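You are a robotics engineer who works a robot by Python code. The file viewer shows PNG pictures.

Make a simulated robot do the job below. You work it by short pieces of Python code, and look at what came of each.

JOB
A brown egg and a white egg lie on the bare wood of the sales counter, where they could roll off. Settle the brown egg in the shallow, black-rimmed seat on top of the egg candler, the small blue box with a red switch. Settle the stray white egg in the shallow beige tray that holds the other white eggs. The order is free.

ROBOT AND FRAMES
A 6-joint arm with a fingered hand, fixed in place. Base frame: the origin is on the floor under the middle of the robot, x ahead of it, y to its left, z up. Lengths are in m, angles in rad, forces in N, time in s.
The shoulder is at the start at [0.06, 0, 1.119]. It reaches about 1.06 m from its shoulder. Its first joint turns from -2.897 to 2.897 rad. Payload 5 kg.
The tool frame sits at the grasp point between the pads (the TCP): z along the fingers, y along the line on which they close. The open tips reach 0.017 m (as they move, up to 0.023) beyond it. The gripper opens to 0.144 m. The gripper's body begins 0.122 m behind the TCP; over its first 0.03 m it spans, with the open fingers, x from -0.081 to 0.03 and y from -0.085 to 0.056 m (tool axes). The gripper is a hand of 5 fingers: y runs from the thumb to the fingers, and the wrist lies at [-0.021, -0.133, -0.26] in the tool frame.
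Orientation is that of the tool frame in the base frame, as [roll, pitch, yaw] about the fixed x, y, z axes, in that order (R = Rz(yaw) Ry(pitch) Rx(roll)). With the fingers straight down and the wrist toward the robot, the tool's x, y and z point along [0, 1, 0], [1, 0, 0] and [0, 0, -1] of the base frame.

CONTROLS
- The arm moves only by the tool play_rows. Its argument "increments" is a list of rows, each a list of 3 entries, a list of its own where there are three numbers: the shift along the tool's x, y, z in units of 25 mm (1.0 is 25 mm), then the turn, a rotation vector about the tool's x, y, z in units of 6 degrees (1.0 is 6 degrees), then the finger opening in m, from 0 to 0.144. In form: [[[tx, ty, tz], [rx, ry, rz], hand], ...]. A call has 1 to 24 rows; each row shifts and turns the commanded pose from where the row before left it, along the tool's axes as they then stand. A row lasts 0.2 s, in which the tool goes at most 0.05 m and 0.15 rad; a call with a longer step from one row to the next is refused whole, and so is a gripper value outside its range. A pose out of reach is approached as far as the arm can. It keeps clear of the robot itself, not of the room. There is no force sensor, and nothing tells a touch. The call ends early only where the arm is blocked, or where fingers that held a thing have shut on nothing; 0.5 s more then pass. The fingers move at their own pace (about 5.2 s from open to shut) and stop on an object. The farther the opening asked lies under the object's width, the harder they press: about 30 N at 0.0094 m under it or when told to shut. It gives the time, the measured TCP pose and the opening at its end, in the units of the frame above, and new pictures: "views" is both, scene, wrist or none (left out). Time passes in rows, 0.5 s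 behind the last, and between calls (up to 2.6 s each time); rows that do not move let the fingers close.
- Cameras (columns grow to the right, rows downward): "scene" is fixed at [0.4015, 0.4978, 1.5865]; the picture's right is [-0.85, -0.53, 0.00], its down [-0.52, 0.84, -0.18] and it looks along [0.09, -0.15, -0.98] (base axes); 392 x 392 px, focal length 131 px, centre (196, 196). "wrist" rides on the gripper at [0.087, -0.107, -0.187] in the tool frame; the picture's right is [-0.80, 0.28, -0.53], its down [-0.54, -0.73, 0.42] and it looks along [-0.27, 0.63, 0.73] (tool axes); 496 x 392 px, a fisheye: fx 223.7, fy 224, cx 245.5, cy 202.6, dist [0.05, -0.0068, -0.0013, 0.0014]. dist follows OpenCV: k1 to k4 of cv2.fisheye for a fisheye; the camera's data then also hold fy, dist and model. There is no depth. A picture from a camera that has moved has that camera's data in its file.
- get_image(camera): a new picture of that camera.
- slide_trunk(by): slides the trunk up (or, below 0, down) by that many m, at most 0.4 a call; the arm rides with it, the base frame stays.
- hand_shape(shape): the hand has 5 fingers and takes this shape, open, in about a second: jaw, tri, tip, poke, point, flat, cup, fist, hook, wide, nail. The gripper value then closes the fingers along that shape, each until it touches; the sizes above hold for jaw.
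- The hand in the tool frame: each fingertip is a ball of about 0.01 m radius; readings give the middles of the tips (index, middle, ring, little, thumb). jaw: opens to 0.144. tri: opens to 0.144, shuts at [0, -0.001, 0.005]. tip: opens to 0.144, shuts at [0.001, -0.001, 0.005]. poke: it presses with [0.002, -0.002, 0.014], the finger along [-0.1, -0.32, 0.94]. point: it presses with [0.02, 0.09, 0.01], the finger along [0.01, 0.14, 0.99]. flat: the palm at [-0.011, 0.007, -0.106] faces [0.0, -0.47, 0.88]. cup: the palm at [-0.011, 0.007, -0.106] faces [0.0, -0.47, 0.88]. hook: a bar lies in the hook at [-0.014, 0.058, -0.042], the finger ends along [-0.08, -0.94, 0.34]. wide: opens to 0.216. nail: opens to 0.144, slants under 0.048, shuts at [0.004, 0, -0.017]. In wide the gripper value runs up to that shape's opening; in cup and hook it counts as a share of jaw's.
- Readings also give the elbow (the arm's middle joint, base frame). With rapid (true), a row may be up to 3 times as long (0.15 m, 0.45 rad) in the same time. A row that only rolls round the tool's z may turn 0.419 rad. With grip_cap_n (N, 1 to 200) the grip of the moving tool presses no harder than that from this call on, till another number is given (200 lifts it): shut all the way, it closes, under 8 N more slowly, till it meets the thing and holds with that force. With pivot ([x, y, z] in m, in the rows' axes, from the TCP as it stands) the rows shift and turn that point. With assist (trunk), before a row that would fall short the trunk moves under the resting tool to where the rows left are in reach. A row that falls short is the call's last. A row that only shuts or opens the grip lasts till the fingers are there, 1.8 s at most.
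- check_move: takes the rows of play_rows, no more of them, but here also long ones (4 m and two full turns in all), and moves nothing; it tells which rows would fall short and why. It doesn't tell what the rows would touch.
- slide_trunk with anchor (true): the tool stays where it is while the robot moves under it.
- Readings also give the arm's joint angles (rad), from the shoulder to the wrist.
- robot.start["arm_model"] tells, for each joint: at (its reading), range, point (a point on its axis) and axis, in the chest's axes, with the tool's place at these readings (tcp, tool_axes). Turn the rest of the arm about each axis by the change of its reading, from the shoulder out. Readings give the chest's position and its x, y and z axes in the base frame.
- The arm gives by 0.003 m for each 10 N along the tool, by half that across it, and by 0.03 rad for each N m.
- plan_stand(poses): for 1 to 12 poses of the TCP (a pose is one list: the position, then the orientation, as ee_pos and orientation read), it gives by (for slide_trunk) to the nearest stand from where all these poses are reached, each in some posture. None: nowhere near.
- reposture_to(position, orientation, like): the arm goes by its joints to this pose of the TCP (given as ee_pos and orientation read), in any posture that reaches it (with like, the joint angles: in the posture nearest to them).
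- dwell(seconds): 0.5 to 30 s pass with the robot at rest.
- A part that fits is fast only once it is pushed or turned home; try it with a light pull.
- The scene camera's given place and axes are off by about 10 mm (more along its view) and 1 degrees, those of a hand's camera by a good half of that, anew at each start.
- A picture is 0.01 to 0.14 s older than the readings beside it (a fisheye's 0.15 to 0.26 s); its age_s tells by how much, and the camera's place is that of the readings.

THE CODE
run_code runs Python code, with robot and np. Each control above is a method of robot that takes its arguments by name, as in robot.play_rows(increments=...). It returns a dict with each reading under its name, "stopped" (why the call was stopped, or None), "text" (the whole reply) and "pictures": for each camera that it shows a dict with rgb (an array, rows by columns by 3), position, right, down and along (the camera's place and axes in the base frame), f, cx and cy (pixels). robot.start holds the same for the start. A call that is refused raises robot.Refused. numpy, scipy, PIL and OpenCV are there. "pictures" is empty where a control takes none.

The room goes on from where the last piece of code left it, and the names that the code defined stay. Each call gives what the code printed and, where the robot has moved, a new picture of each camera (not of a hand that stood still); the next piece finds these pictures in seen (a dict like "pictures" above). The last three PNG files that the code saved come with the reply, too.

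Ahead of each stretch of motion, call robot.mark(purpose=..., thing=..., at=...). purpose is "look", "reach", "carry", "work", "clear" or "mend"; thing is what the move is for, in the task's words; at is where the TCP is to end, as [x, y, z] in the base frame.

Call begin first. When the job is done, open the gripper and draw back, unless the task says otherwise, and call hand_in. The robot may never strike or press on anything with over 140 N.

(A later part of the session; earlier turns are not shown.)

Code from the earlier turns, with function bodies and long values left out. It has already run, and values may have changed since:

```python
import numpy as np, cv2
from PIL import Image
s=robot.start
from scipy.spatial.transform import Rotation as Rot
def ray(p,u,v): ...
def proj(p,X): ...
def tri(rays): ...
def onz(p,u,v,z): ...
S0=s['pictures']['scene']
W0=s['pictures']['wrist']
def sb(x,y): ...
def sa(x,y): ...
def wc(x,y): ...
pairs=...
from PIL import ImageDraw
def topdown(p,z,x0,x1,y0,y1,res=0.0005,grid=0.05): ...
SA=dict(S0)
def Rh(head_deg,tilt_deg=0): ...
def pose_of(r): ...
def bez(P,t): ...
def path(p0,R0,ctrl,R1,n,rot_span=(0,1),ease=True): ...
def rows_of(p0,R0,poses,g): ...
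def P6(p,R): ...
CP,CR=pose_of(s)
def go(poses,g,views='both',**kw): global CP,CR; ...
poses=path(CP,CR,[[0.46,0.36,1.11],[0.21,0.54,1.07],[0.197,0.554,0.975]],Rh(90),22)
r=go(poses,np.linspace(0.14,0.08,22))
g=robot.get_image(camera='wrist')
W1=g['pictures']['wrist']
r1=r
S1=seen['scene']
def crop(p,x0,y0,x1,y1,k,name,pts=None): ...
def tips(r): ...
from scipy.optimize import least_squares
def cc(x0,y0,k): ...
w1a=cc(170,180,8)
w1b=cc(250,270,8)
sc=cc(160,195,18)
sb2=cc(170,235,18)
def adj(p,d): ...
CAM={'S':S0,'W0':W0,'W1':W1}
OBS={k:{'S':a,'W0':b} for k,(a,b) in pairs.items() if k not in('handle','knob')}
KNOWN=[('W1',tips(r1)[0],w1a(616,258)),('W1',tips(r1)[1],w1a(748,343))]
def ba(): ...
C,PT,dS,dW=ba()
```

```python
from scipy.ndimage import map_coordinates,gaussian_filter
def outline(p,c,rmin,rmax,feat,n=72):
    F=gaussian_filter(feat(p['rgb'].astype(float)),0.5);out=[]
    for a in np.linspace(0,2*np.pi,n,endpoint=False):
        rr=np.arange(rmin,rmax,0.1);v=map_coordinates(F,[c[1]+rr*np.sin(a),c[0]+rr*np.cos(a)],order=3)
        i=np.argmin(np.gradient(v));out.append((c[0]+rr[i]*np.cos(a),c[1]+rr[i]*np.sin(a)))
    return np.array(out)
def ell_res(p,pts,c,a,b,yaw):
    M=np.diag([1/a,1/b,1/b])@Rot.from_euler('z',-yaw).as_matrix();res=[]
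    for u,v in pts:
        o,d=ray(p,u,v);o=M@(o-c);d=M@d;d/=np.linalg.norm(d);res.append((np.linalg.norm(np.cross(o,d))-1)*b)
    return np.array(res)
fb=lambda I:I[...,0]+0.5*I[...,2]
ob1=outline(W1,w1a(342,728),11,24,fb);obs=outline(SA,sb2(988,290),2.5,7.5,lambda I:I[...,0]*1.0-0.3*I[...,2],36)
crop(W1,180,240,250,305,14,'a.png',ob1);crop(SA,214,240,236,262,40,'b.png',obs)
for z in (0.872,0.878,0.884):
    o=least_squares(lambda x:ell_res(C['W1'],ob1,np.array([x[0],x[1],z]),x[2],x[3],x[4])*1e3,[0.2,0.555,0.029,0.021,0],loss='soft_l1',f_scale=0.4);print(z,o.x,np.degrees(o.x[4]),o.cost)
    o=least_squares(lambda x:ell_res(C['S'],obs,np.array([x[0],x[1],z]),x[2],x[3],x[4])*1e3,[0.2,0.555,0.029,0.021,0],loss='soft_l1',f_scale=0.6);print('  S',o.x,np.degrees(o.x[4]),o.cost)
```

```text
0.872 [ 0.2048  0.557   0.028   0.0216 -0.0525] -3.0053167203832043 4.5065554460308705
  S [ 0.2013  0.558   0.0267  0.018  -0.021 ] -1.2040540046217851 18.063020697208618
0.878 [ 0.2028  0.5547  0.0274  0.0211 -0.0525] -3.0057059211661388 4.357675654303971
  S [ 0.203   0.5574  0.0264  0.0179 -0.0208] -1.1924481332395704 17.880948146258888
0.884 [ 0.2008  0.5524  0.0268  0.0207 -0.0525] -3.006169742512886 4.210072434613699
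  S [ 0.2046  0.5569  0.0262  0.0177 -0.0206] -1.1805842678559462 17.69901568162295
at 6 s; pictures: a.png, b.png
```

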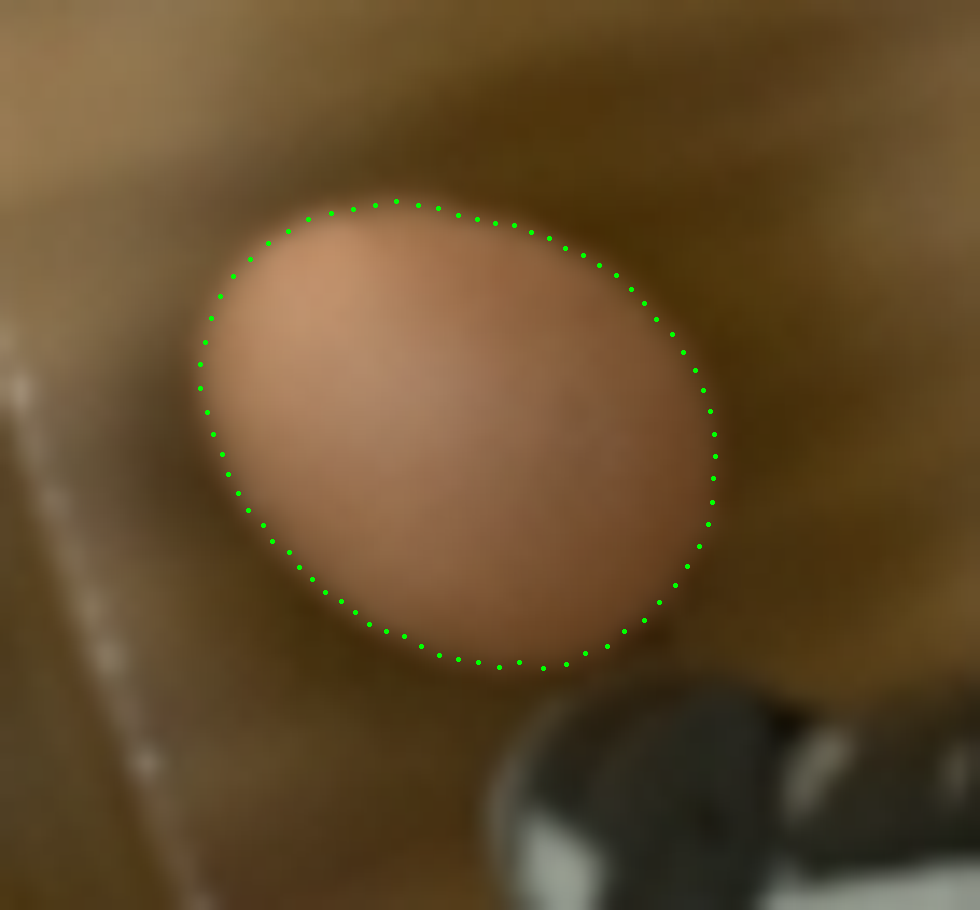

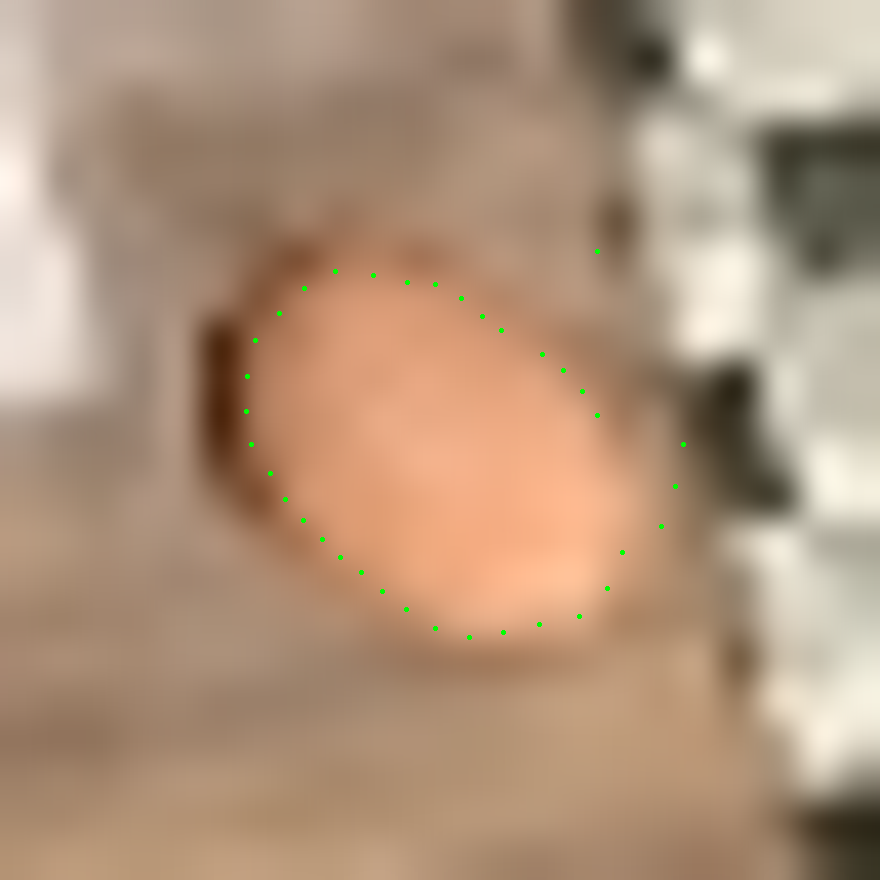

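```python
robot.mark(purpose='reach',thing='brown egg',at=[0.204,0.555,0.882])
poses=path(CP,CR,[[0.2043,0.5565,0.94],[0.2043,0.5565,0.888]],Rh(88),7)
r2=go(poses,np.linspace(0.078,0.068,7),views='none')
W2=robot.get_image(camera='wrist')['pictures']['wrist']
crop(W2,170,180,320,330,8,'a.png',proj(adj(W2,dW),np.vstack([tips(r2),[[0.2031,0.555,0.877]]])))
crop(W2,280,220,450,392,7,'b.png',proj(adj(W2,dW),np.array([PT[k] for k in ('lens','rFR','rNR','rNL','rFL','screw2')])))
```

```text
t: 8.3
ee_pos: [0.2028, 0.5537, 0.8862]
orientation: [3.141, -0.003, 3.113]
finger_gap: 0.0687
shape: tri
fingertips: [[0.0124, 0.0441, 0.0056], [-0.0124, 0.0437, 0.0055], [-0.0346, -0.0095, -0.0788], [-0.0519, -0.0123, -0.0881], [0.0001, -0.046, 0.0037]]
joint angles: [-1.203, 0.34, 0.0, 2.108, 1.162, 0.25, -1.552]
elbow: [0.1171, 0.1456, 1.4419]
joints allow a turn about the tool's z of: [0.0, -1.92]
trunk travel left (down, up): [-0.528, 0.062]
chest position: [0.0004, 0.0025, 1.1179]
chest axes: [[1.0, 0.0, -0.0001], [0.0, 1.0, -0.0018], [0.0001, 0.0018, 1.0]]
stopped None err [-0.0015 -0.0028 -0.0018] [-0.0334  0.172  -0.3617]
at 8 s; pictures: scene, wrist, a.png, b.png
```

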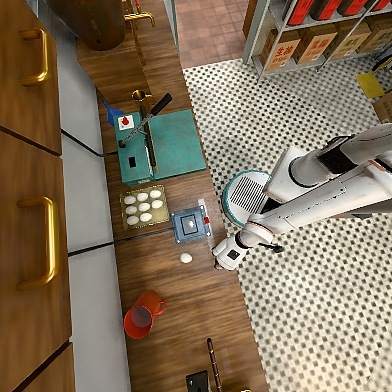

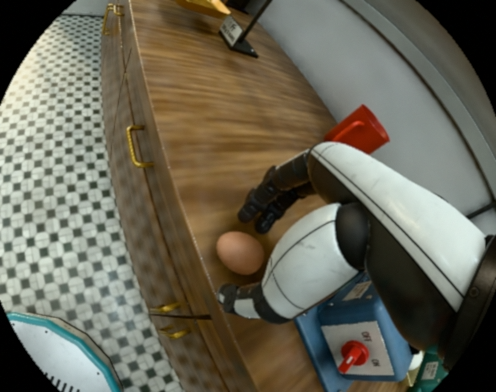

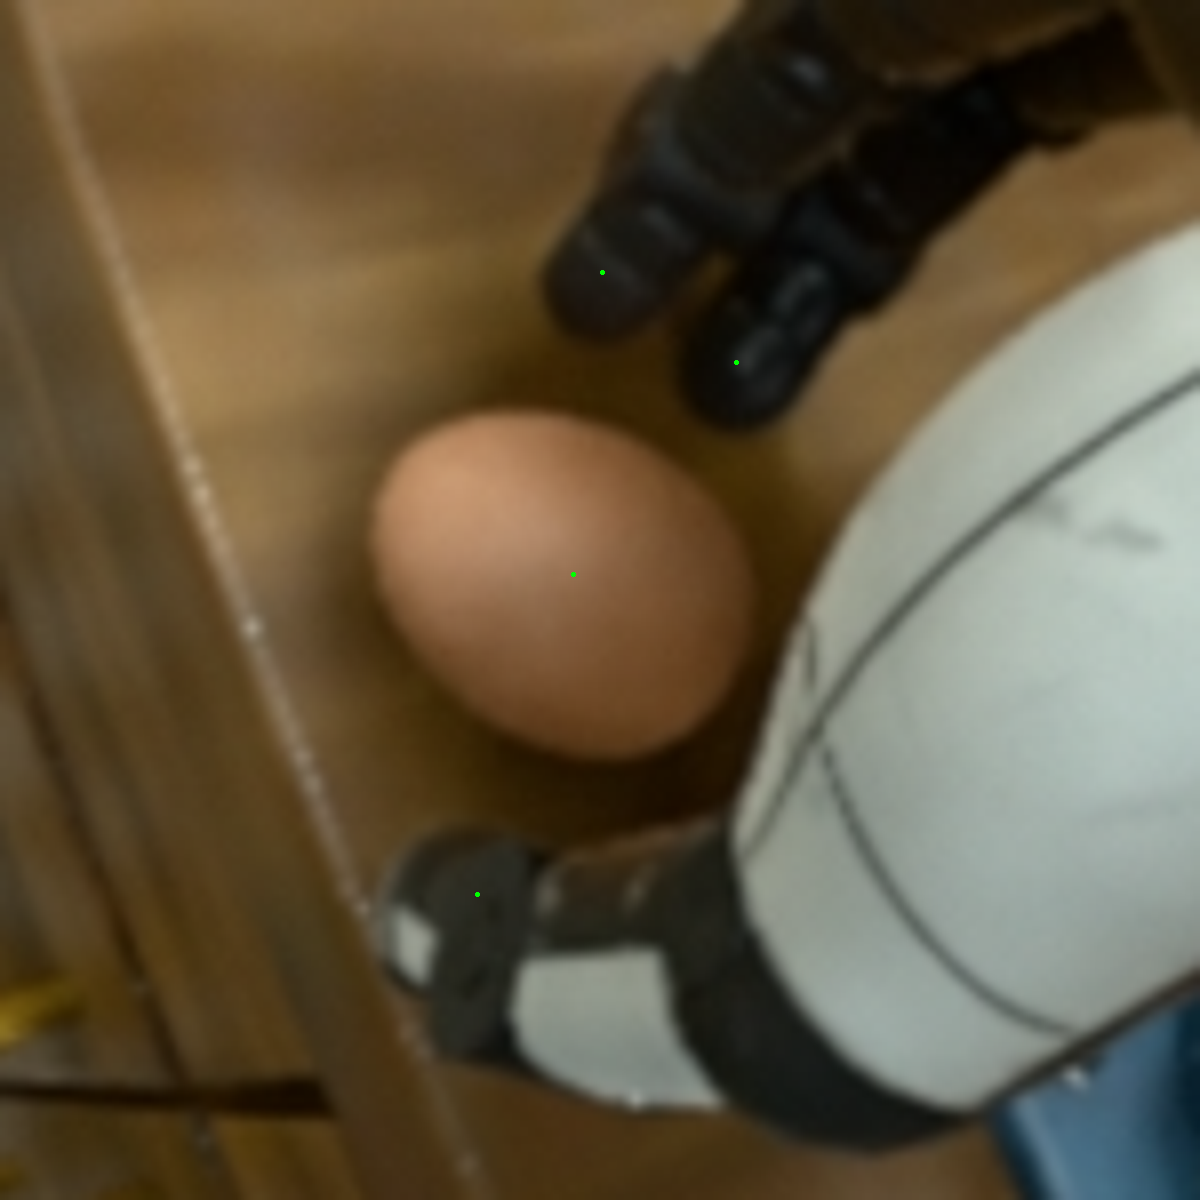

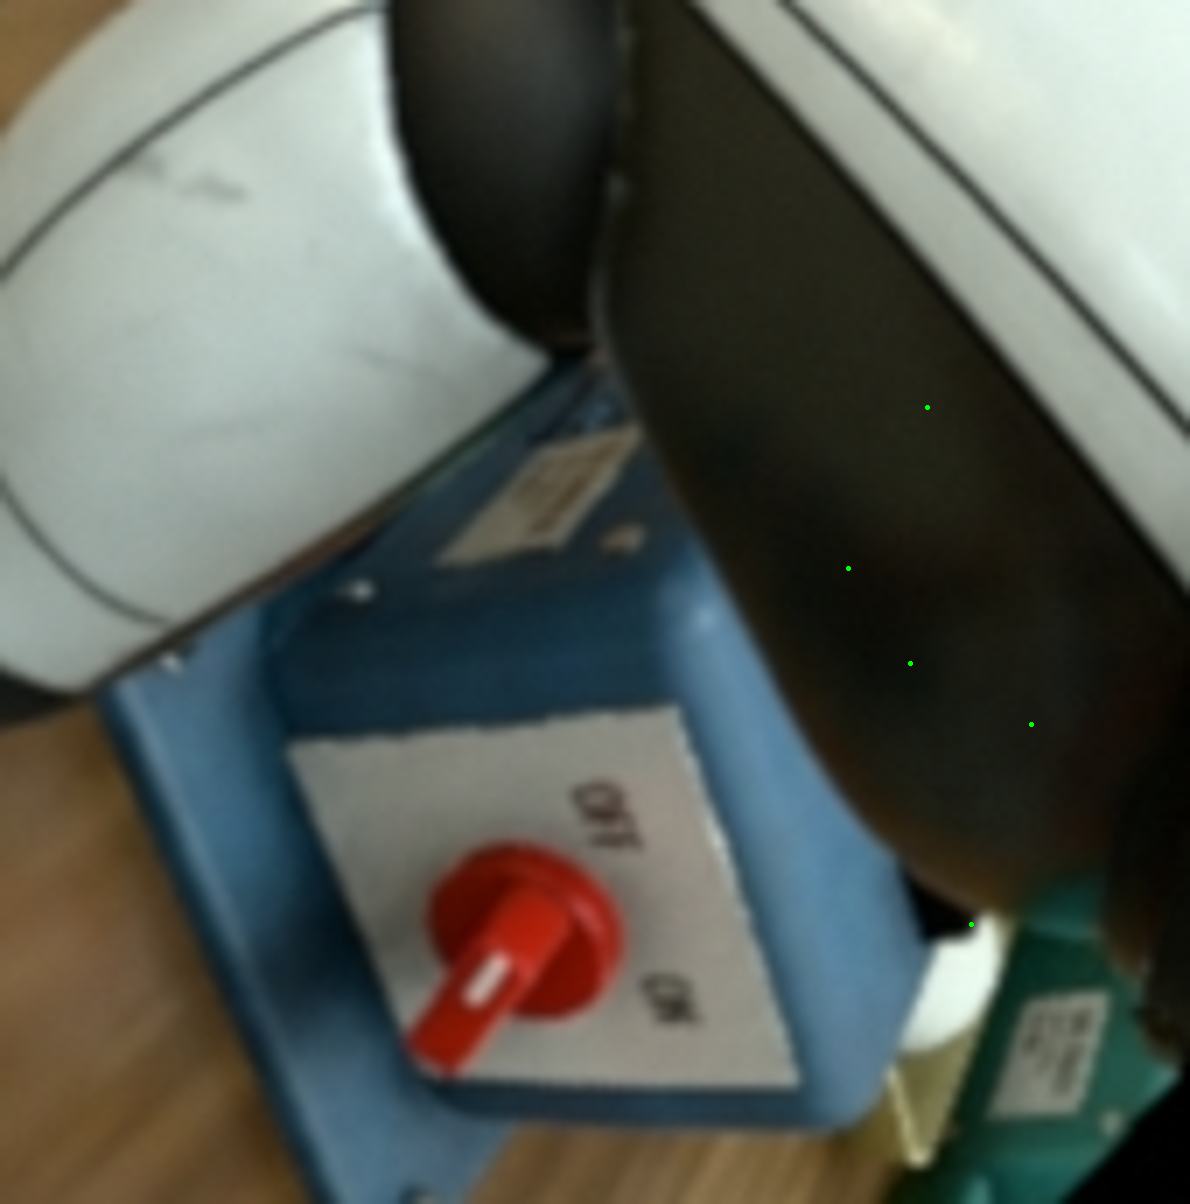

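```python
ob2=outline(W2,w1a(563,584),16,29,fb)
CAM['W2']=W2;w2b=cc(280,220,7)
OBS['brown']['W2']=w1a(563,584);OBS['label']['W2']=w2b(1050,1054)
OBS['pl1']={'W1':w1b(241,491),'W2':w2b(288,745)};OBS['pl2']={'W1':w1b(553,492),'W2':w2b(678,707)};OBS['pl3']={'W1':w1b(692,864),'W2':w2b(799,1086)}
KNOWN+=[('W2',tips(r2)[0],w1a(602,283)),('W2',tips(r2)[1],w1a(738,372))]
C,PT,dS,dW=ba()
def f(x): return np.r_[ell_res(C['W1'],ob1,x[:3],*x[3:]),ell_res(C['W2'],ob2,x[:3],*x[3:])]*1e3
o=least_squares(f,[0.2,0.555,0.877,0.029,0.021,0],loss='soft_l1',f_scale=0.4);print(o.x,np.degrees(o.x[5]),o.cost)
p,R=pose_of(r2);print('in tool',R.inv().apply(o.x[:3]-p))
```

```text
cost 5.879661362884156 S [0.0015 0.0019 0.0078] [ 0.0592 -0.5595  0.5597] W [ 0.0012 -0.0009  0.0008] [ 0.1592 -0.1224  0.2342]
e1 [0.6696 0.498  0.8815] raw [0.6654 0.4955 0.8843] sd [0.0054 0.0025 0.0057] [0.1, 0.2, 0.2]
e2 [0.6317 0.5383 0.8792] raw [0.6288 0.5374 0.8761] sd [0.0053 0.0032 0.0065] [0.1, 0.1]
e3 [0.7192 0.5474 0.884 ] raw [0.7147 0.5451 0.8865] sd [0.006  0.0029 0.0058] [0.0, 0.1, 0.1]
e4 [0.6808 0.5873 0.8824] raw [0.6761 0.5845 0.8848] sd [0.0058 0.0031 0.0057] [0.2, 0.3, 0.4]
e5 [0.6429 0.6277 0.8773] raw [0.6403 0.628  0.8726] sd [0.0057 0.004  0.0066] [0.0, 0.0]
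e6 [0.7683 0.5957 0.8841] raw [0.7671 0.5967 0.8786] sd [0.0069 0.0039 0.0067] [0.1, 0.2]
e7 [0.7294 0.6353 0.8837] raw [0.7278 0.6365 0.878 ] sd [0.0066 0.0042 0.0066] [0.0, 0.0]
e8 [0.6909 0.6751 0.883 ] raw [0.6889 0.6766 0.8771] sd [0.0064 0.0045 0.0066] [0.0, 0.0]
plateFL [0.5124 0.2271 0.8813] raw [0.509  0.2248 0.8897] sd [0.0035 0.0013 0.0081] [0.2, 0.2]
plateFR [ 0.7782 -0.0419  0.8955] raw [ 0.7797 -0.0461  0.8941] sd [0.0088 0.0063 0.011 ] [0.0, 0.0]
screw1 [0.5313 0.5425 0.866 ] raw [0.5275 0.5407 0.864 ] sd [0.0045 0.0032 0.0066] [0.1, 0.1]
screw2 [0.4161 0.4272 0.867 ] raw [0.4131 0.424  0.871 ] sd [0.0033 0.0017 0.0056] [0.3, 0.3, 0.3]
blackwin [0.8387 0.4202 0.9503] raw [0.839  0.4202 0.9465] sd [0.0071 0.0027 0.0062] [0.0, 0.0]
lens [0.4236 0.5353 0.9611] raw [0.4187 0.5326 0.9653] sd [0.0038 0.0024 0.0045] [0.1, 0.1]
rFR [0.4732 0.5304 0.9704] raw [0.4689 0.5275 0.9739] sd [0.0042 0.0024 0.0045] [0.4, 0.4]
rNR [0.4284 0.4854 0.9708] raw [0.424  0.483  0.9747] sd [0.0037 0.0021 0.0045] [0.0, 0.0]
rNL [0.3752 0.5402 0.9681] raw [0.37   0.5373 0.9727] sd [0.0035 0.0025 0.0044] [0.1, 0.1]
rFL [0.4172 0.5836 0.9708] raw [0.4122 0.5806 0.9748] sd [0.0039 0.0027 0.0044] [0.1, 0.1]
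label [0.7564 0.4725 0.8949] raw [0.7513 0.4713 0.8994] sd [0.0063 0.0025 0.0053] [0.1, 0.4, 0.2]
brown [0.2043 0.5573 0.8711] raw [0.1996 0.5513 0.8828] sd [0.0021 0.0031 0.0053] [0.3, 0.2, 0.3]
pl1 [0.347  0.5151 0.8697] raw [0.3488 0.5137 0.8691] sd [0.0052 0.0023 0.0058] [0.3, 0.3]
pl2 [0.3487 0.5144 0.9497] raw [0.3497 0.513  0.9497] sd [0.0038 0.0021 0.0036] [0.1, 0.0]
pl3 [0.4059 0.4571 0.9483] raw [0.4073 0.4555 0.9487] sd [0.0046 0.0019 0.0038] [0.2, 0.2]
[ 0.2057  0.5588  0.869   0.0284  0.0218 -0.0688] -3.943359596729803 9.616212332356692
in tool [-0.0028  0.0051  0.0172]
at 8 s; pictures: none, as the robot has not moved
```

```python
poses=path(CP,CR,[CP+np.array([0.0025,0.004,-0.0105])],Rh(87),3)
poses+= [poses[-1]]*2
r3=go(poses,[0.064,0.06,0.056,0,0],views='none',grip_cap_n=6)
W3=robot.get_image(camera='wrist')['pictures']['wrist']
crop(W3,170,180,320,330,8,'a.png',proj(adj(W3,dW),np.vstack([tips(r3),[[0.2046,0.5575,0.872]]])))
```

```text
t: 11.1
ee_pos: [0.206, 0.5574, 0.8773]
orientation: [-3.138, -0.004, 3.091]
finger_gap: 0.0334
shape: tri
fingertips: [[0.013, 0.0253, 0.0054], [-0.0116, 0.0273, 0.0062], [-0.0346, -0.01, -0.0872], [-0.0514, -0.0099, -0.0958], [-0.0004, -0.0307, 0.0049]]
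joint angles: [-1.206, 0.37, 0.0, 2.094, 1.222, 0.23, -1.587]
elbow: [0.1195, 0.1537, 1.4348]
joints allow a turn about the tool's z of: [0.175, -1.92]
trunk travel left (down, up): [-0.528, 0.062]
chest position: [0.0004, 0.0025, 1.1179]
chest axes: [[1.0, 0.0, -0.0001], [0.0, 1.0, -0.0018], [0.0001, 0.0018, 1.0]]
stopped None err [-0.0008 -0.0031 -0.0002] [ 0.206   0.229  -0.1017]
at 11 s; pictures: scene, wrist, a.png
```

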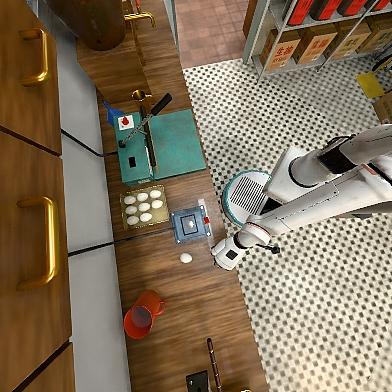

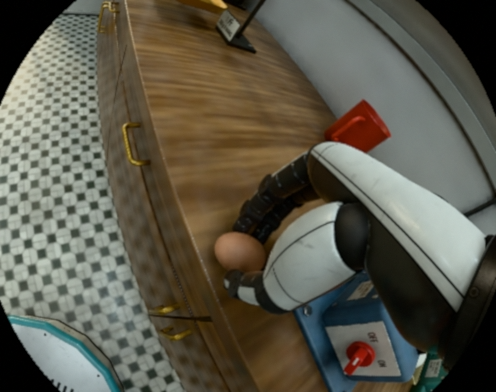

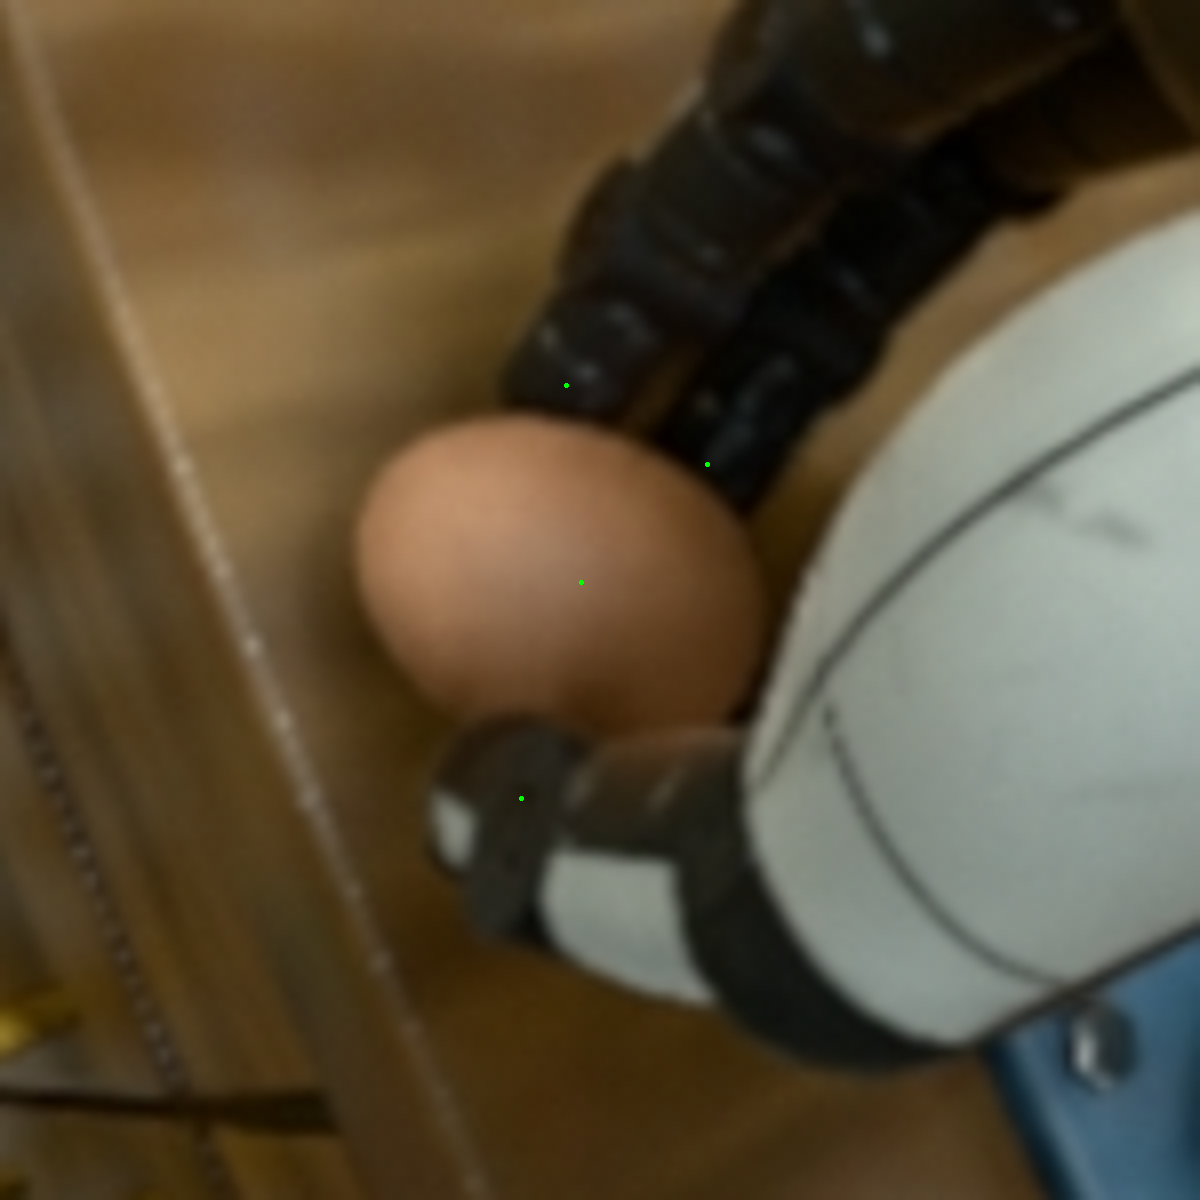

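```python
robot.mark(purpose='carry',thing='brown egg',at=[0.423,0.535,0.989])
poses=path(CP,CR,[CP+np.array([0,0,0.018])],CR,4)
r4=go(poses,0,views='none')
W4=robot.get_image(camera='wrist')['pictures']['wrist']
crop(W4,170,180,320,330,8,'a.png',proj(adj(W4,dW),tips(r4)))
```

```text
t: 12.2
ee_pos: [0.2064, 0.5599, 0.8958]
orientation: [-3.138, -0.004, 3.091]
finger_gap: 0.0345
shape: tri
fingertips: [[0.0117, 0.0258, 0.0043], [-0.0116, 0.0273, 0.0062], [-0.0359, -0.0069, -0.0935], [-0.0521, -0.0081, -0.1001], [0.0008, -0.03, 0.0037]]
joint angles: [-1.206, 0.335, 0.0, 2.087, 1.031, 0.248, -1.401]
elbow: [0.1149, 0.1429, 1.4408]
joints allow a turn about the tool's z of: [0.0, -1.92]
trunk travel left (down, up): [-0.528, 0.062]
chest position: [0.0004, 0.0026, 1.1179]
chest axes: [[1.0, 0.0, -0.0001], [0.0, 1.0, -0.0019], [0.0001, 0.0019, 1.0]]
stopped None err [-0.0004 -0.0006  0.0003] [ 0.206   0.229  -0.1017]
at 12 s; pictures: scene, wrist, a.png
```

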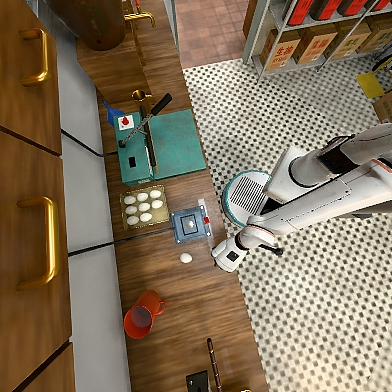

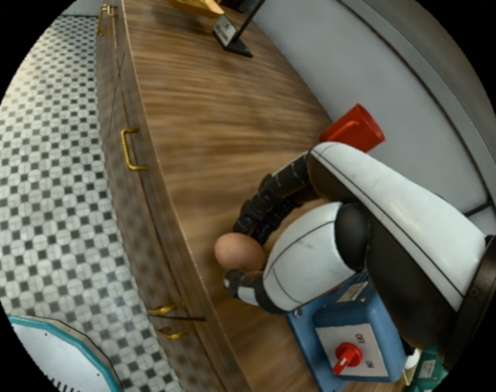

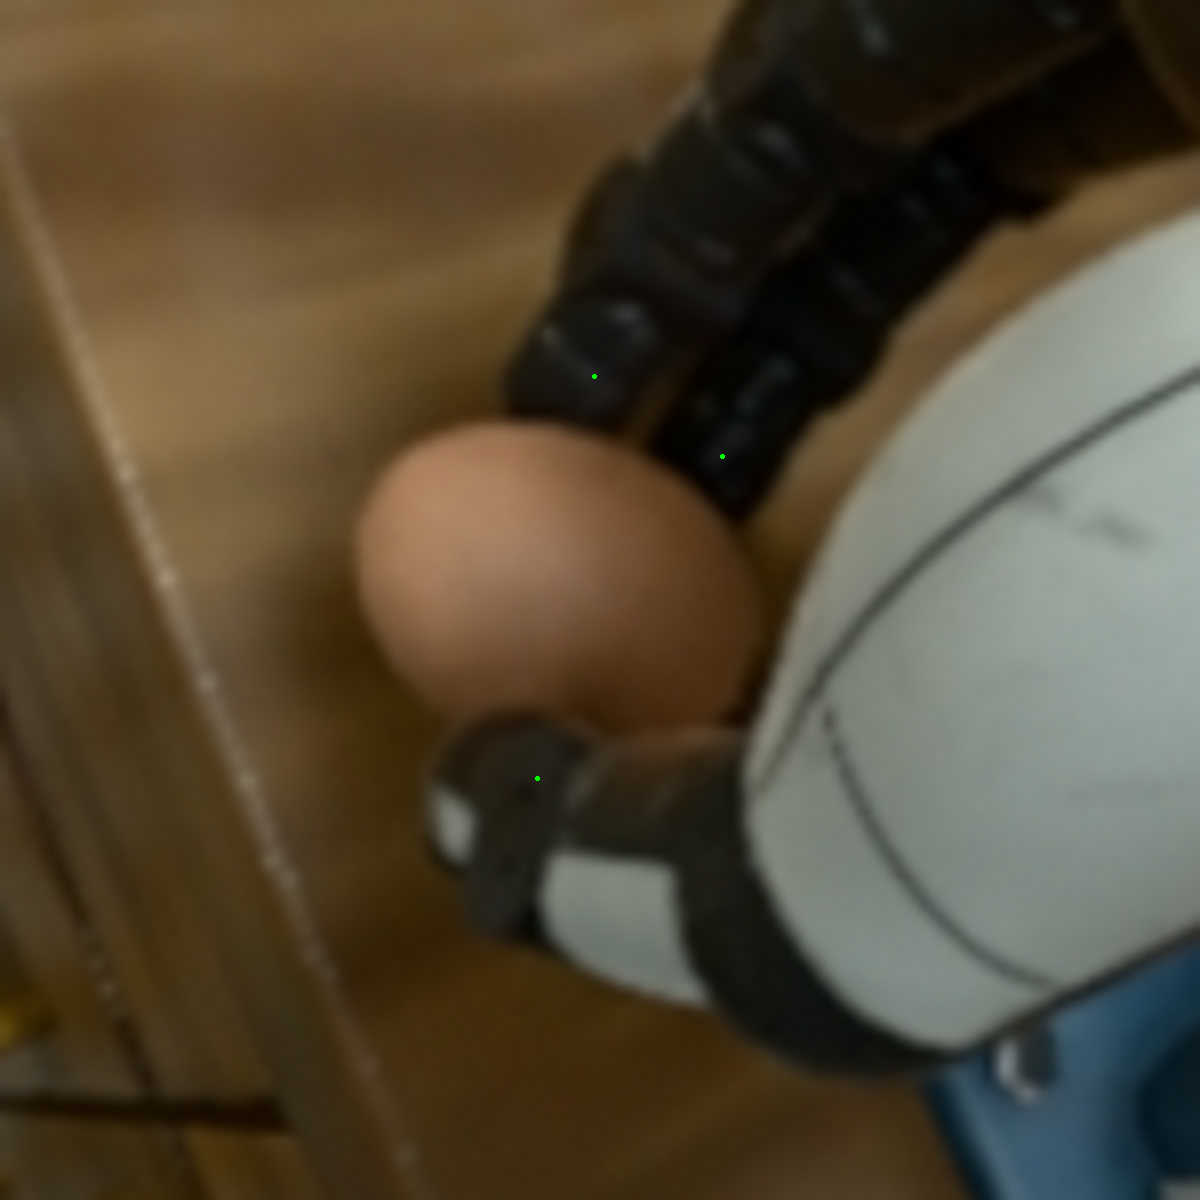

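```python
W4b=robot.get_image(camera='wrist')['pictures']['wrist']
def held(W,r,c,a,b,sel,feat,rmin=17,rmax=30):
    ob=outline(W,c,rmin,rmax,feat)[sel];p,R=pose_of(r);Wc=adj(W,dW)
    yaw0=np.arctan2(*R.apply([1,0,0])[[1,0]])
    o=least_squares(lambda x:ell_res(Wc,ob,p+R.apply(x[:3]),a,b,yaw0+x[3])*1e3,[0,0,0.006,0],loss='soft_l1',f_scale=0.4)
    print(o.x[:3],np.degrees(o.x[3]),o.cost);return ob
sel=np.r_[27:72,0:3]
for W,r in ((W3,r3),(W4,r4),(W4b,r4)):
    ob=held(W,r,w1a(560,600),0.0284,0.0218,sel,fb);ob=held(W,r,w1a(560,600),0.0278,0.0213,sel,fb)
crop(W4b,170,180,320,330,8,'a.png',ob)
```

```text
[0.0019 0.0001 0.009 ] 7.464616609859796 2.136066882016898
[ 0.0038 -0.0023  0.0047] 7.545734738421876 1.9768413938774871
[ 0.0025 -0.0023  0.0113] 3.600885750103799 1.465215979602916
[ 0.0044 -0.0046  0.007 ] 3.635661702994553 1.3425656035636613
[ 0.0025 -0.0021  0.0116] 3.879499704562456 1.386457652512216
[ 0.0044 -0.0045  0.0072] 3.924095819913431 1.267113337294016
at 12 s; pictures: a.png
```

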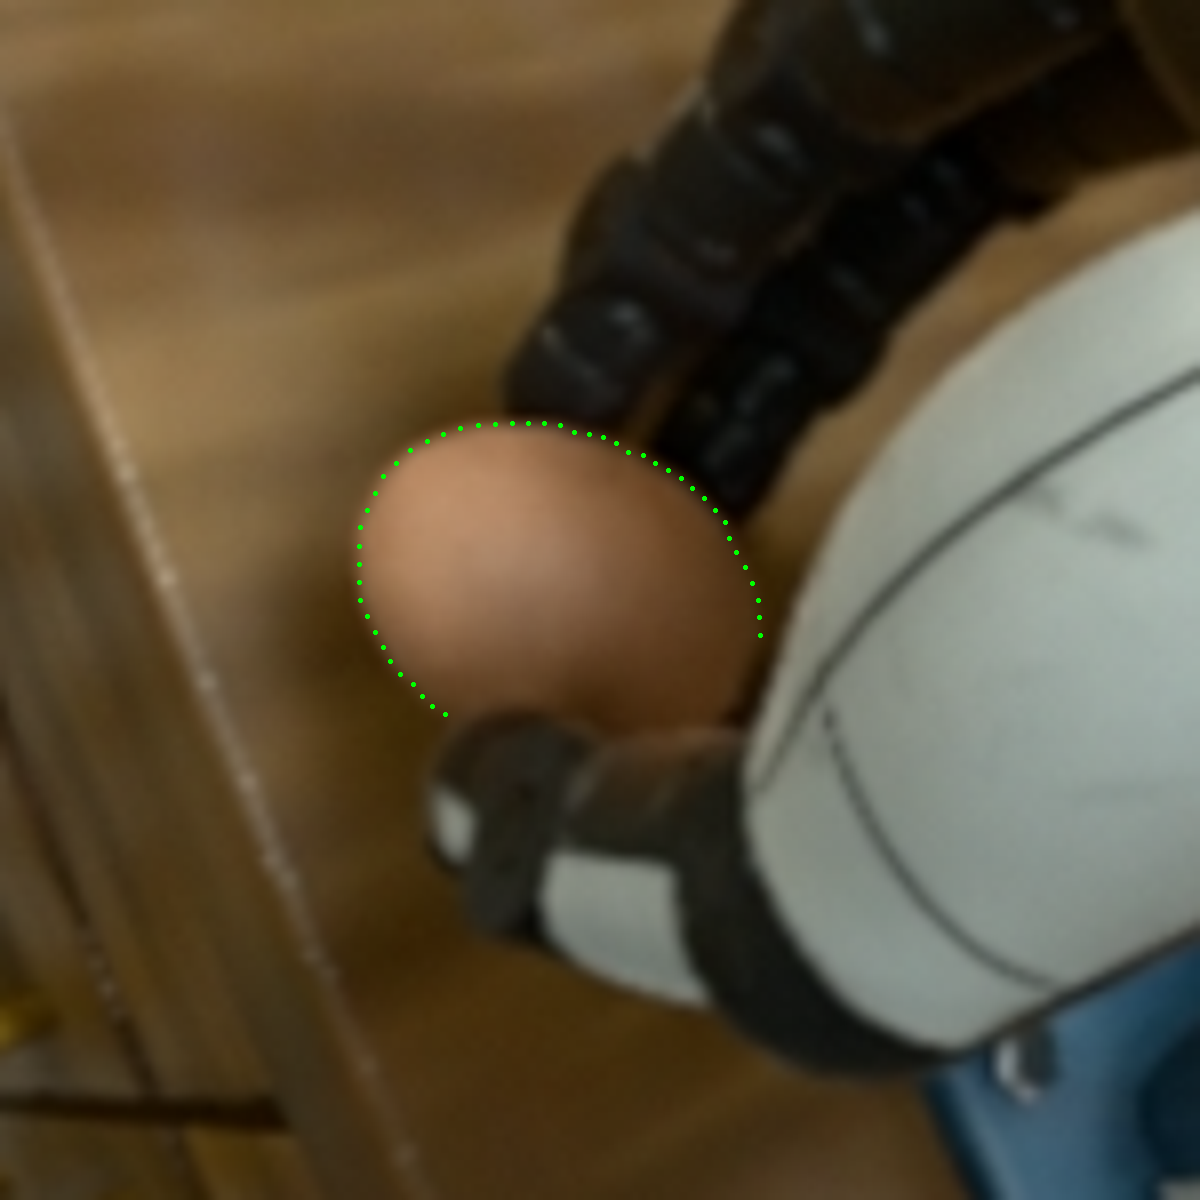

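```python
r4c=robot.dwell(seconds=1.0);print(r4c['text'])
W4c=robot.get_image(camera='wrist')['pictures']['wrist']
ob=held(W4c,r4c,w1a(560,600),0.0284,0.0218,sel,fb)
ob_b=held(W4b,r4,w1a(560,600),0.0284,0.0218,sel,fb)
print(np.abs(ob-ob_b).mean(0),(ob-ob_b).mean(0))
```

```text
t: 13.2
ee_pos: [0.2063, 0.5598, 0.8954]
orientation: [-3.138, -0.004, 3.092]
finger_gap: 0.0345
shape: tri
fingertips: [[0.0117, 0.0258, 0.0043], [-0.0116, 0.0273, 0.0062], [-0.0359, -0.0069, -0.0935], [-0.0521, -0.0081, -0.1001], [0.0008, -0.03, 0.0037]]
joint angles: [-1.206, 0.335, 0.0, 2.087, 1.033, 0.25, -1.401]
elbow: [0.1149, 0.1429, 1.4408]
trunk travel left (down, up): [-0.528, 0.062]
chest position: [0.0004, 0.0026, 1.1179]
chest axes: [[1.0, 0.0, -0.0001], [0.0, 1.0, -0.0018], [0.0001, 0.0018, 1.0]]
[ 0.0025 -0.0022  0.0114] 3.7221281155795243 1.5390897349069619
[ 0.0025 -0.0021  0.0116] 3.879499704562456 1.386457652512216
[0.0679 0.04  ] [-0.011   0.0048]
at 13 s; pictures: scene, wrist
```

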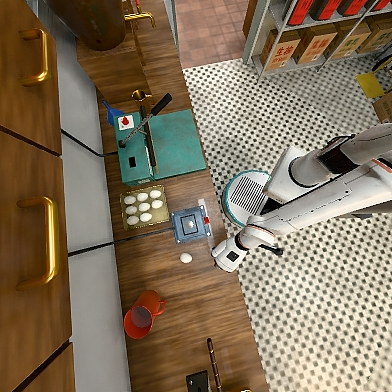

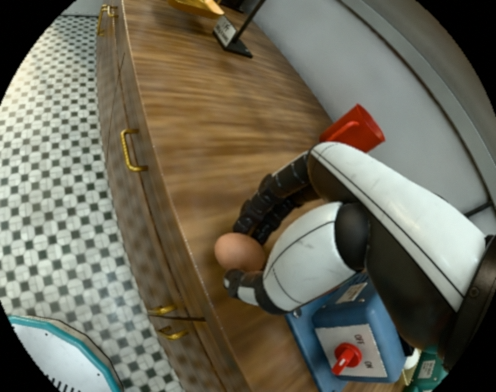

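```python
AM=s['arm_model']
def fk(q,chest=np.array([0.0008,0.002,1.118])):
    p=np.array(AM['tcp']);R=Rot.from_matrix(np.array(AM['tool_axes']).T)
    for i in reversed(range(7)):
        ax=np.array(AM['axis'][i])
        if not ax.any(): continue
        Q=Rot.from_rotvec(ax*(q[i]-AM['at'][i]));c=np.array(AM['point'][i]);p=c+Q.apply(p-c);R=Q*R
    return p+chest,R
def ik(p,R,q0):
    idx=[0,1,3,4,5,6]
    def f(x):
        q=np.zeros(7);q[idx]=x;a,B=fk(q);return np.r_[(a-p)*3,(R.inv()*B).as_rotvec()]
    o=least_squares(f,np.array(q0)[idx]);q=np.zeros(7);q[idx]=o.x;return q,o.cost
def trace(poses,q):
    for p,R in poses:
        q,c=ik(p,R,q);print(p,np.round(q,2),'%.0e'%c)
    return q
poses=path(CP,CR,[[0.207,0.56,1.04],[0.27,0.553,1.05],[0.41,0.536,1.06],[0.4235,0.535,1.018]],Rh(44),20,rot_span=(0.2,0.95))
q=trace(poses,r4c['joint angles'])
print(robot.check_move(increments=rows_of(CP,CR,poses,0))['text'])
print('later')
pl=path(np.array([0.4235,0.535,0.994]),Rh(44),[[0.4235,0.535,1.06],[0.35,0.685,1.07],[0.35,0.685,0.99],[0.35,0.685,0.875]],Rh(108),16,rot_span=(0.1,0.7));q=trace(pl,q)
print()
pl=path(np.array([0.35,0.685,0.875]),Rh(108),[[0.35,0.7,1.06],[0.59,0.58,1.07],[0.59,0.58,0.88]],Rh(70),16,rot_span=(0.1,0.7));q=trace(pl,q)
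```

```text
[0.2068 0.5605 0.8975] [-1.21  0.34  0.    2.08  1.02  0.24 -1.38] 2e-29
[0.2069 0.5605 0.9034] [-1.21  0.32  0.    2.08  0.96  0.25 -1.33] 7e-25
[0.2072 0.5604 0.9131] [-1.21  0.31  0.    2.08  0.87  0.27 -1.25] 2e-21
[0.2081 0.5603 0.9263] [-1.21  0.28  0.    2.07  0.77  0.29 -1.15] 1e-19
[0.2102 0.56   0.9426] [-1.2   0.25  0.    2.06  0.66  0.32 -1.04] 6e-19
[0.2142 0.5594 0.9615] [-1.2   0.22  0.    2.05  0.52  0.35 -0.91] 2e-18
[0.2216 0.5585 0.9817] [-1.2   0.18  0.    2.04  0.39  0.38 -0.76] 3e-18
[0.2339 0.5571 1.0016] [-1.18  0.16  0.    2.02  0.26  0.41 -0.62] 2e-18
[0.2515 0.555  1.0186] [-1.16  0.14  0.    1.99  0.16  0.45 -0.5 ] 2e-19
[0.2733 0.5524 1.031 ] [-1.14  0.13  0.    1.97  0.06  0.47 -0.38] 4e-21
[0.2971 0.5496 1.0389] [-1.11  0.14  0.    1.94 -0.02  0.49 -0.28] 7e-23
[0.3212 0.5467 1.0432] [-1.09  0.15  0.    1.91 -0.1   0.5  -0.17] 1e-24
[0.3444 0.544  1.0447] [-1.06  0.17  0.    1.89 -0.18  0.51 -0.06] 4e-25
[0.3659 0.5415 1.044 ] [-1.04  0.19  0.    1.86 -0.25  0.52  0.04] 2e-25
[0.3848 0.5393 1.0413] [-1.02  0.21  0.    1.84 -0.31  0.53  0.13] 3e-26
[0.4006 0.5375 1.0369] [-1.01  0.23  0.    1.83 -0.36  0.53  0.21] 3e-27
[0.4124 0.5361 1.0312] [-1.    0.25  0.    1.81 -0.4   0.53  0.27] 3e-28
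[0.4197 0.5354 1.0249] [-0.99  0.27  0.    1.81 -0.43  0.52  0.31] 3e-28
[0.4228 0.5351 1.0199] [-0.99  0.28  0.    1.81 -0.44  0.51  0.33] 1e-29
[0.4235 0.535  1.018 ] [-0.99  0.28  0.    1.81 -0.44  0.51  0.33] 2e-21
every row is in reach
fingertips at the last pose, as now bent (base frame): [[0.433, 0.56, 1.013], [0.45, 0.543, 1.012], [0.443, 0.503, 1.111], [0.454, 0.49, 1.118], [0.401, 0.512, 1.014]]
later
[0.4234 0.5351 0.997 ] [-0.99  0.31  0.    1.83 -0.46  0.45  0.38] 2e-22
[0.4226 0.5369 1.0056] [-0.99  0.3   0.    1.82 -0.45  0.48  0.35] 2e-27
[0.4193 0.5436 1.0179] [-0.99  0.29  0.    1.79 -0.36  0.49  0.22] 3e-21
[0.4126 0.5573 1.0297] [-0.98  0.3   0.    1.75 -0.21  0.52 -0.02] 3e-18
[0.4028 0.5771 1.038 ] [-0.98  0.33  0.    1.69 -0.02  0.56 -0.33] 6e-30
[0.3911 0.6012 1.0407] [-0.99  0.38  0.    1.6   0.15  0.63 -0.65] 6e-27
[0.3784 0.627  1.0358] [-0.99  0.46  0.    1.5   0.27  0.73 -0.93] 4e-27
[0.3667 0.6509 1.0212] [-1.    0.56  0.    1.4   0.34  0.83 -1.16] 1e-28
[0.3582 0.6683 0.9979] [-1.01  0.65  0.    1.31  0.38  0.9  -1.34] 1e-30
[0.3534 0.6781 0.9708] [-1.01  0.72  0.    1.26  0.41  0.95 -1.46] 5e-19
[0.3512 0.6826 0.9443] [-1.01  0.77  0.    1.24  0.44  0.94 -1.53] 5e-23
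[0.3503 0.6844 0.9207] [-1.01  0.8   0.    1.25  0.48  0.91 -1.55] 2e-24
[0.3501 0.6849 0.9013] [-1.01  0.83  0.    1.26  0.51  0.88 -1.58] 1e-25
[0.35   0.685  0.8869] [-1.01  0.85  0.    1.26  0.53  0.86 -1.59] 1e-27
[0.35  0.685 0.878] [-1.01  0.86  0.    1.26  0.55  0.85 -1.6 ] 4e-30
[0.35  0.685 0.875] [-1.01  0.87  0.    1.26  0.55  0.84 -1.61] 7e-20

[0.35   0.6853 0.8791] [-1.01  0.86  0.    1.26  0.54  0.85 -1.6 ] 1e-18
[0.3507 0.686  0.8914] [-1.01  0.85  0.    1.25  0.52  0.86 -1.58] 9e-29
[0.3533 0.6863 0.9112] [-1.01  0.81  0.    1.26  0.49  0.87 -1.53] 5e-25
[0.3606 0.6847 0.937 ] [-1.01  0.77  0.    1.27  0.45  0.86 -1.43] 1e-21
[0.3755 0.6796 0.9656] [-1.    0.72  0.    1.27  0.4   0.85 -1.31] 5e-20
[0.3999 0.6698 0.992 ] [-0.97  0.68  0.    1.27  0.34  0.84 -1.18] 1e-19
[0.4326 0.6554 1.0107] [-0.94  0.66  0.    1.27  0.29  0.83 -1.07] 4e-20
[0.4702 0.638  1.0181] [-0.89  0.65  0.    1.25  0.25  0.82 -0.98] 1e-20
[0.5079 0.6202 1.0129] [-0.84  0.67  0.    1.24  0.23  0.8  -0.93] 3e-21
[0.5408 0.6042 0.9957] [-0.8   0.7   0.    1.23  0.24  0.77 -0.92] 1e-21
[0.5651 0.5923 0.9702] [-0.76  0.75  0.    1.22  0.27  0.74 -0.95] 9e-22
[0.5797 0.5851 0.9419] [-0.74  0.8   0.    1.21  0.32  0.71 -1.  ] 3e-22
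[0.5868 0.5816 0.9162] [-0.73  0.83  0.    1.21  0.37  0.68 -1.04] 4e-23
[0.5894 0.5803 0.8964] [-0.73  0.86  0.    1.21  0.4   0.65 -1.07] 7e-25
[0.59   0.58   0.8842] [-0.72  0.88  0.    1.21  0.42  0.63 -1.09] 6e-28
[0.59 0.58 0.88] [-0.72  0.89  0.    1.21  0.43  0.63 -1.09] 2e-18
at 13 s; pictures: scene, wrist
```

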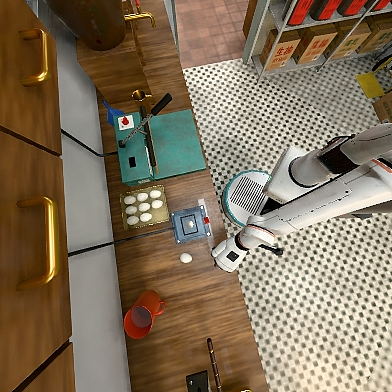

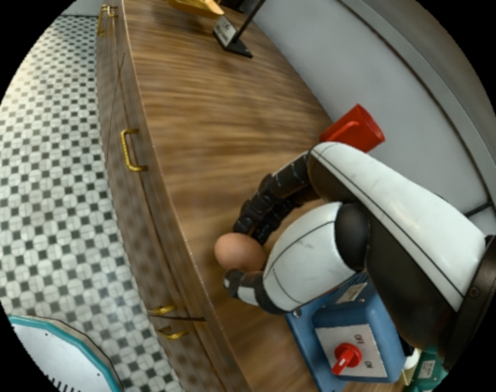

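```python
robot.mark(purpose='carry',thing='brown egg',at=[0.4245,0.535,0.993])
poses=path(CP,CR,[[0.207,0.56,1.04],[0.27,0.553,1.05],[0.41,0.536,1.06],[0.4245,0.535,1.022]],Rh(44),20,rot_span=(0.2,0.95))
r5=go(poses,0,views='none')
W5=robot.get_image(camera='wrist')['pictures']['wrist']
crop(W5,150,180,320,350,7,'a.png',proj(adj(W5,dW),np.array([PT[k] for k in ('lens','rFR','rNR','rNL','rFL')])))
crop(W5,0,0,496,392,3,'b.png',proj(adj(W5,dW),np.array(list(PT.values()))))
```

```text
t: 17.7
ee_pos: [0.4229, 0.5338, 1.0199]
orientation: [-3.14, 0.001, 2.339]
finger_gap: 0.0368
shape: tri
fingertips: [[0.0118, 0.0255, 0.0057], [-0.0131, 0.0271, 0.0049], [-0.0359, -0.0069, -0.0935], [-0.0521, -0.0081, -0.1001], [-0.0012, -0.03, 0.0041]]
joint angles: [-0.984, 0.269, 0.0, 1.812, -0.435, 0.515, 0.318]
elbow: [0.1317, 0.1123, 1.4474]
joints allow a turn about the tool's z of: [2.094, 0.0]
trunk travel left (down, up): [-0.528, 0.062]
chest position: [0.0008, 0.0024, 1.1179]
chest axes: [[1.0, 0.0, -0.0005], [0.0, 1.0, -0.0017], [0.0005, 0.0017, 1.0]]
stopped None err [-0.0016 -0.0012 -0.0021] [ 0.0912 -0.0573 -0.0148]
at 18 s; pictures: scene, wrist, a.png, b.png
```

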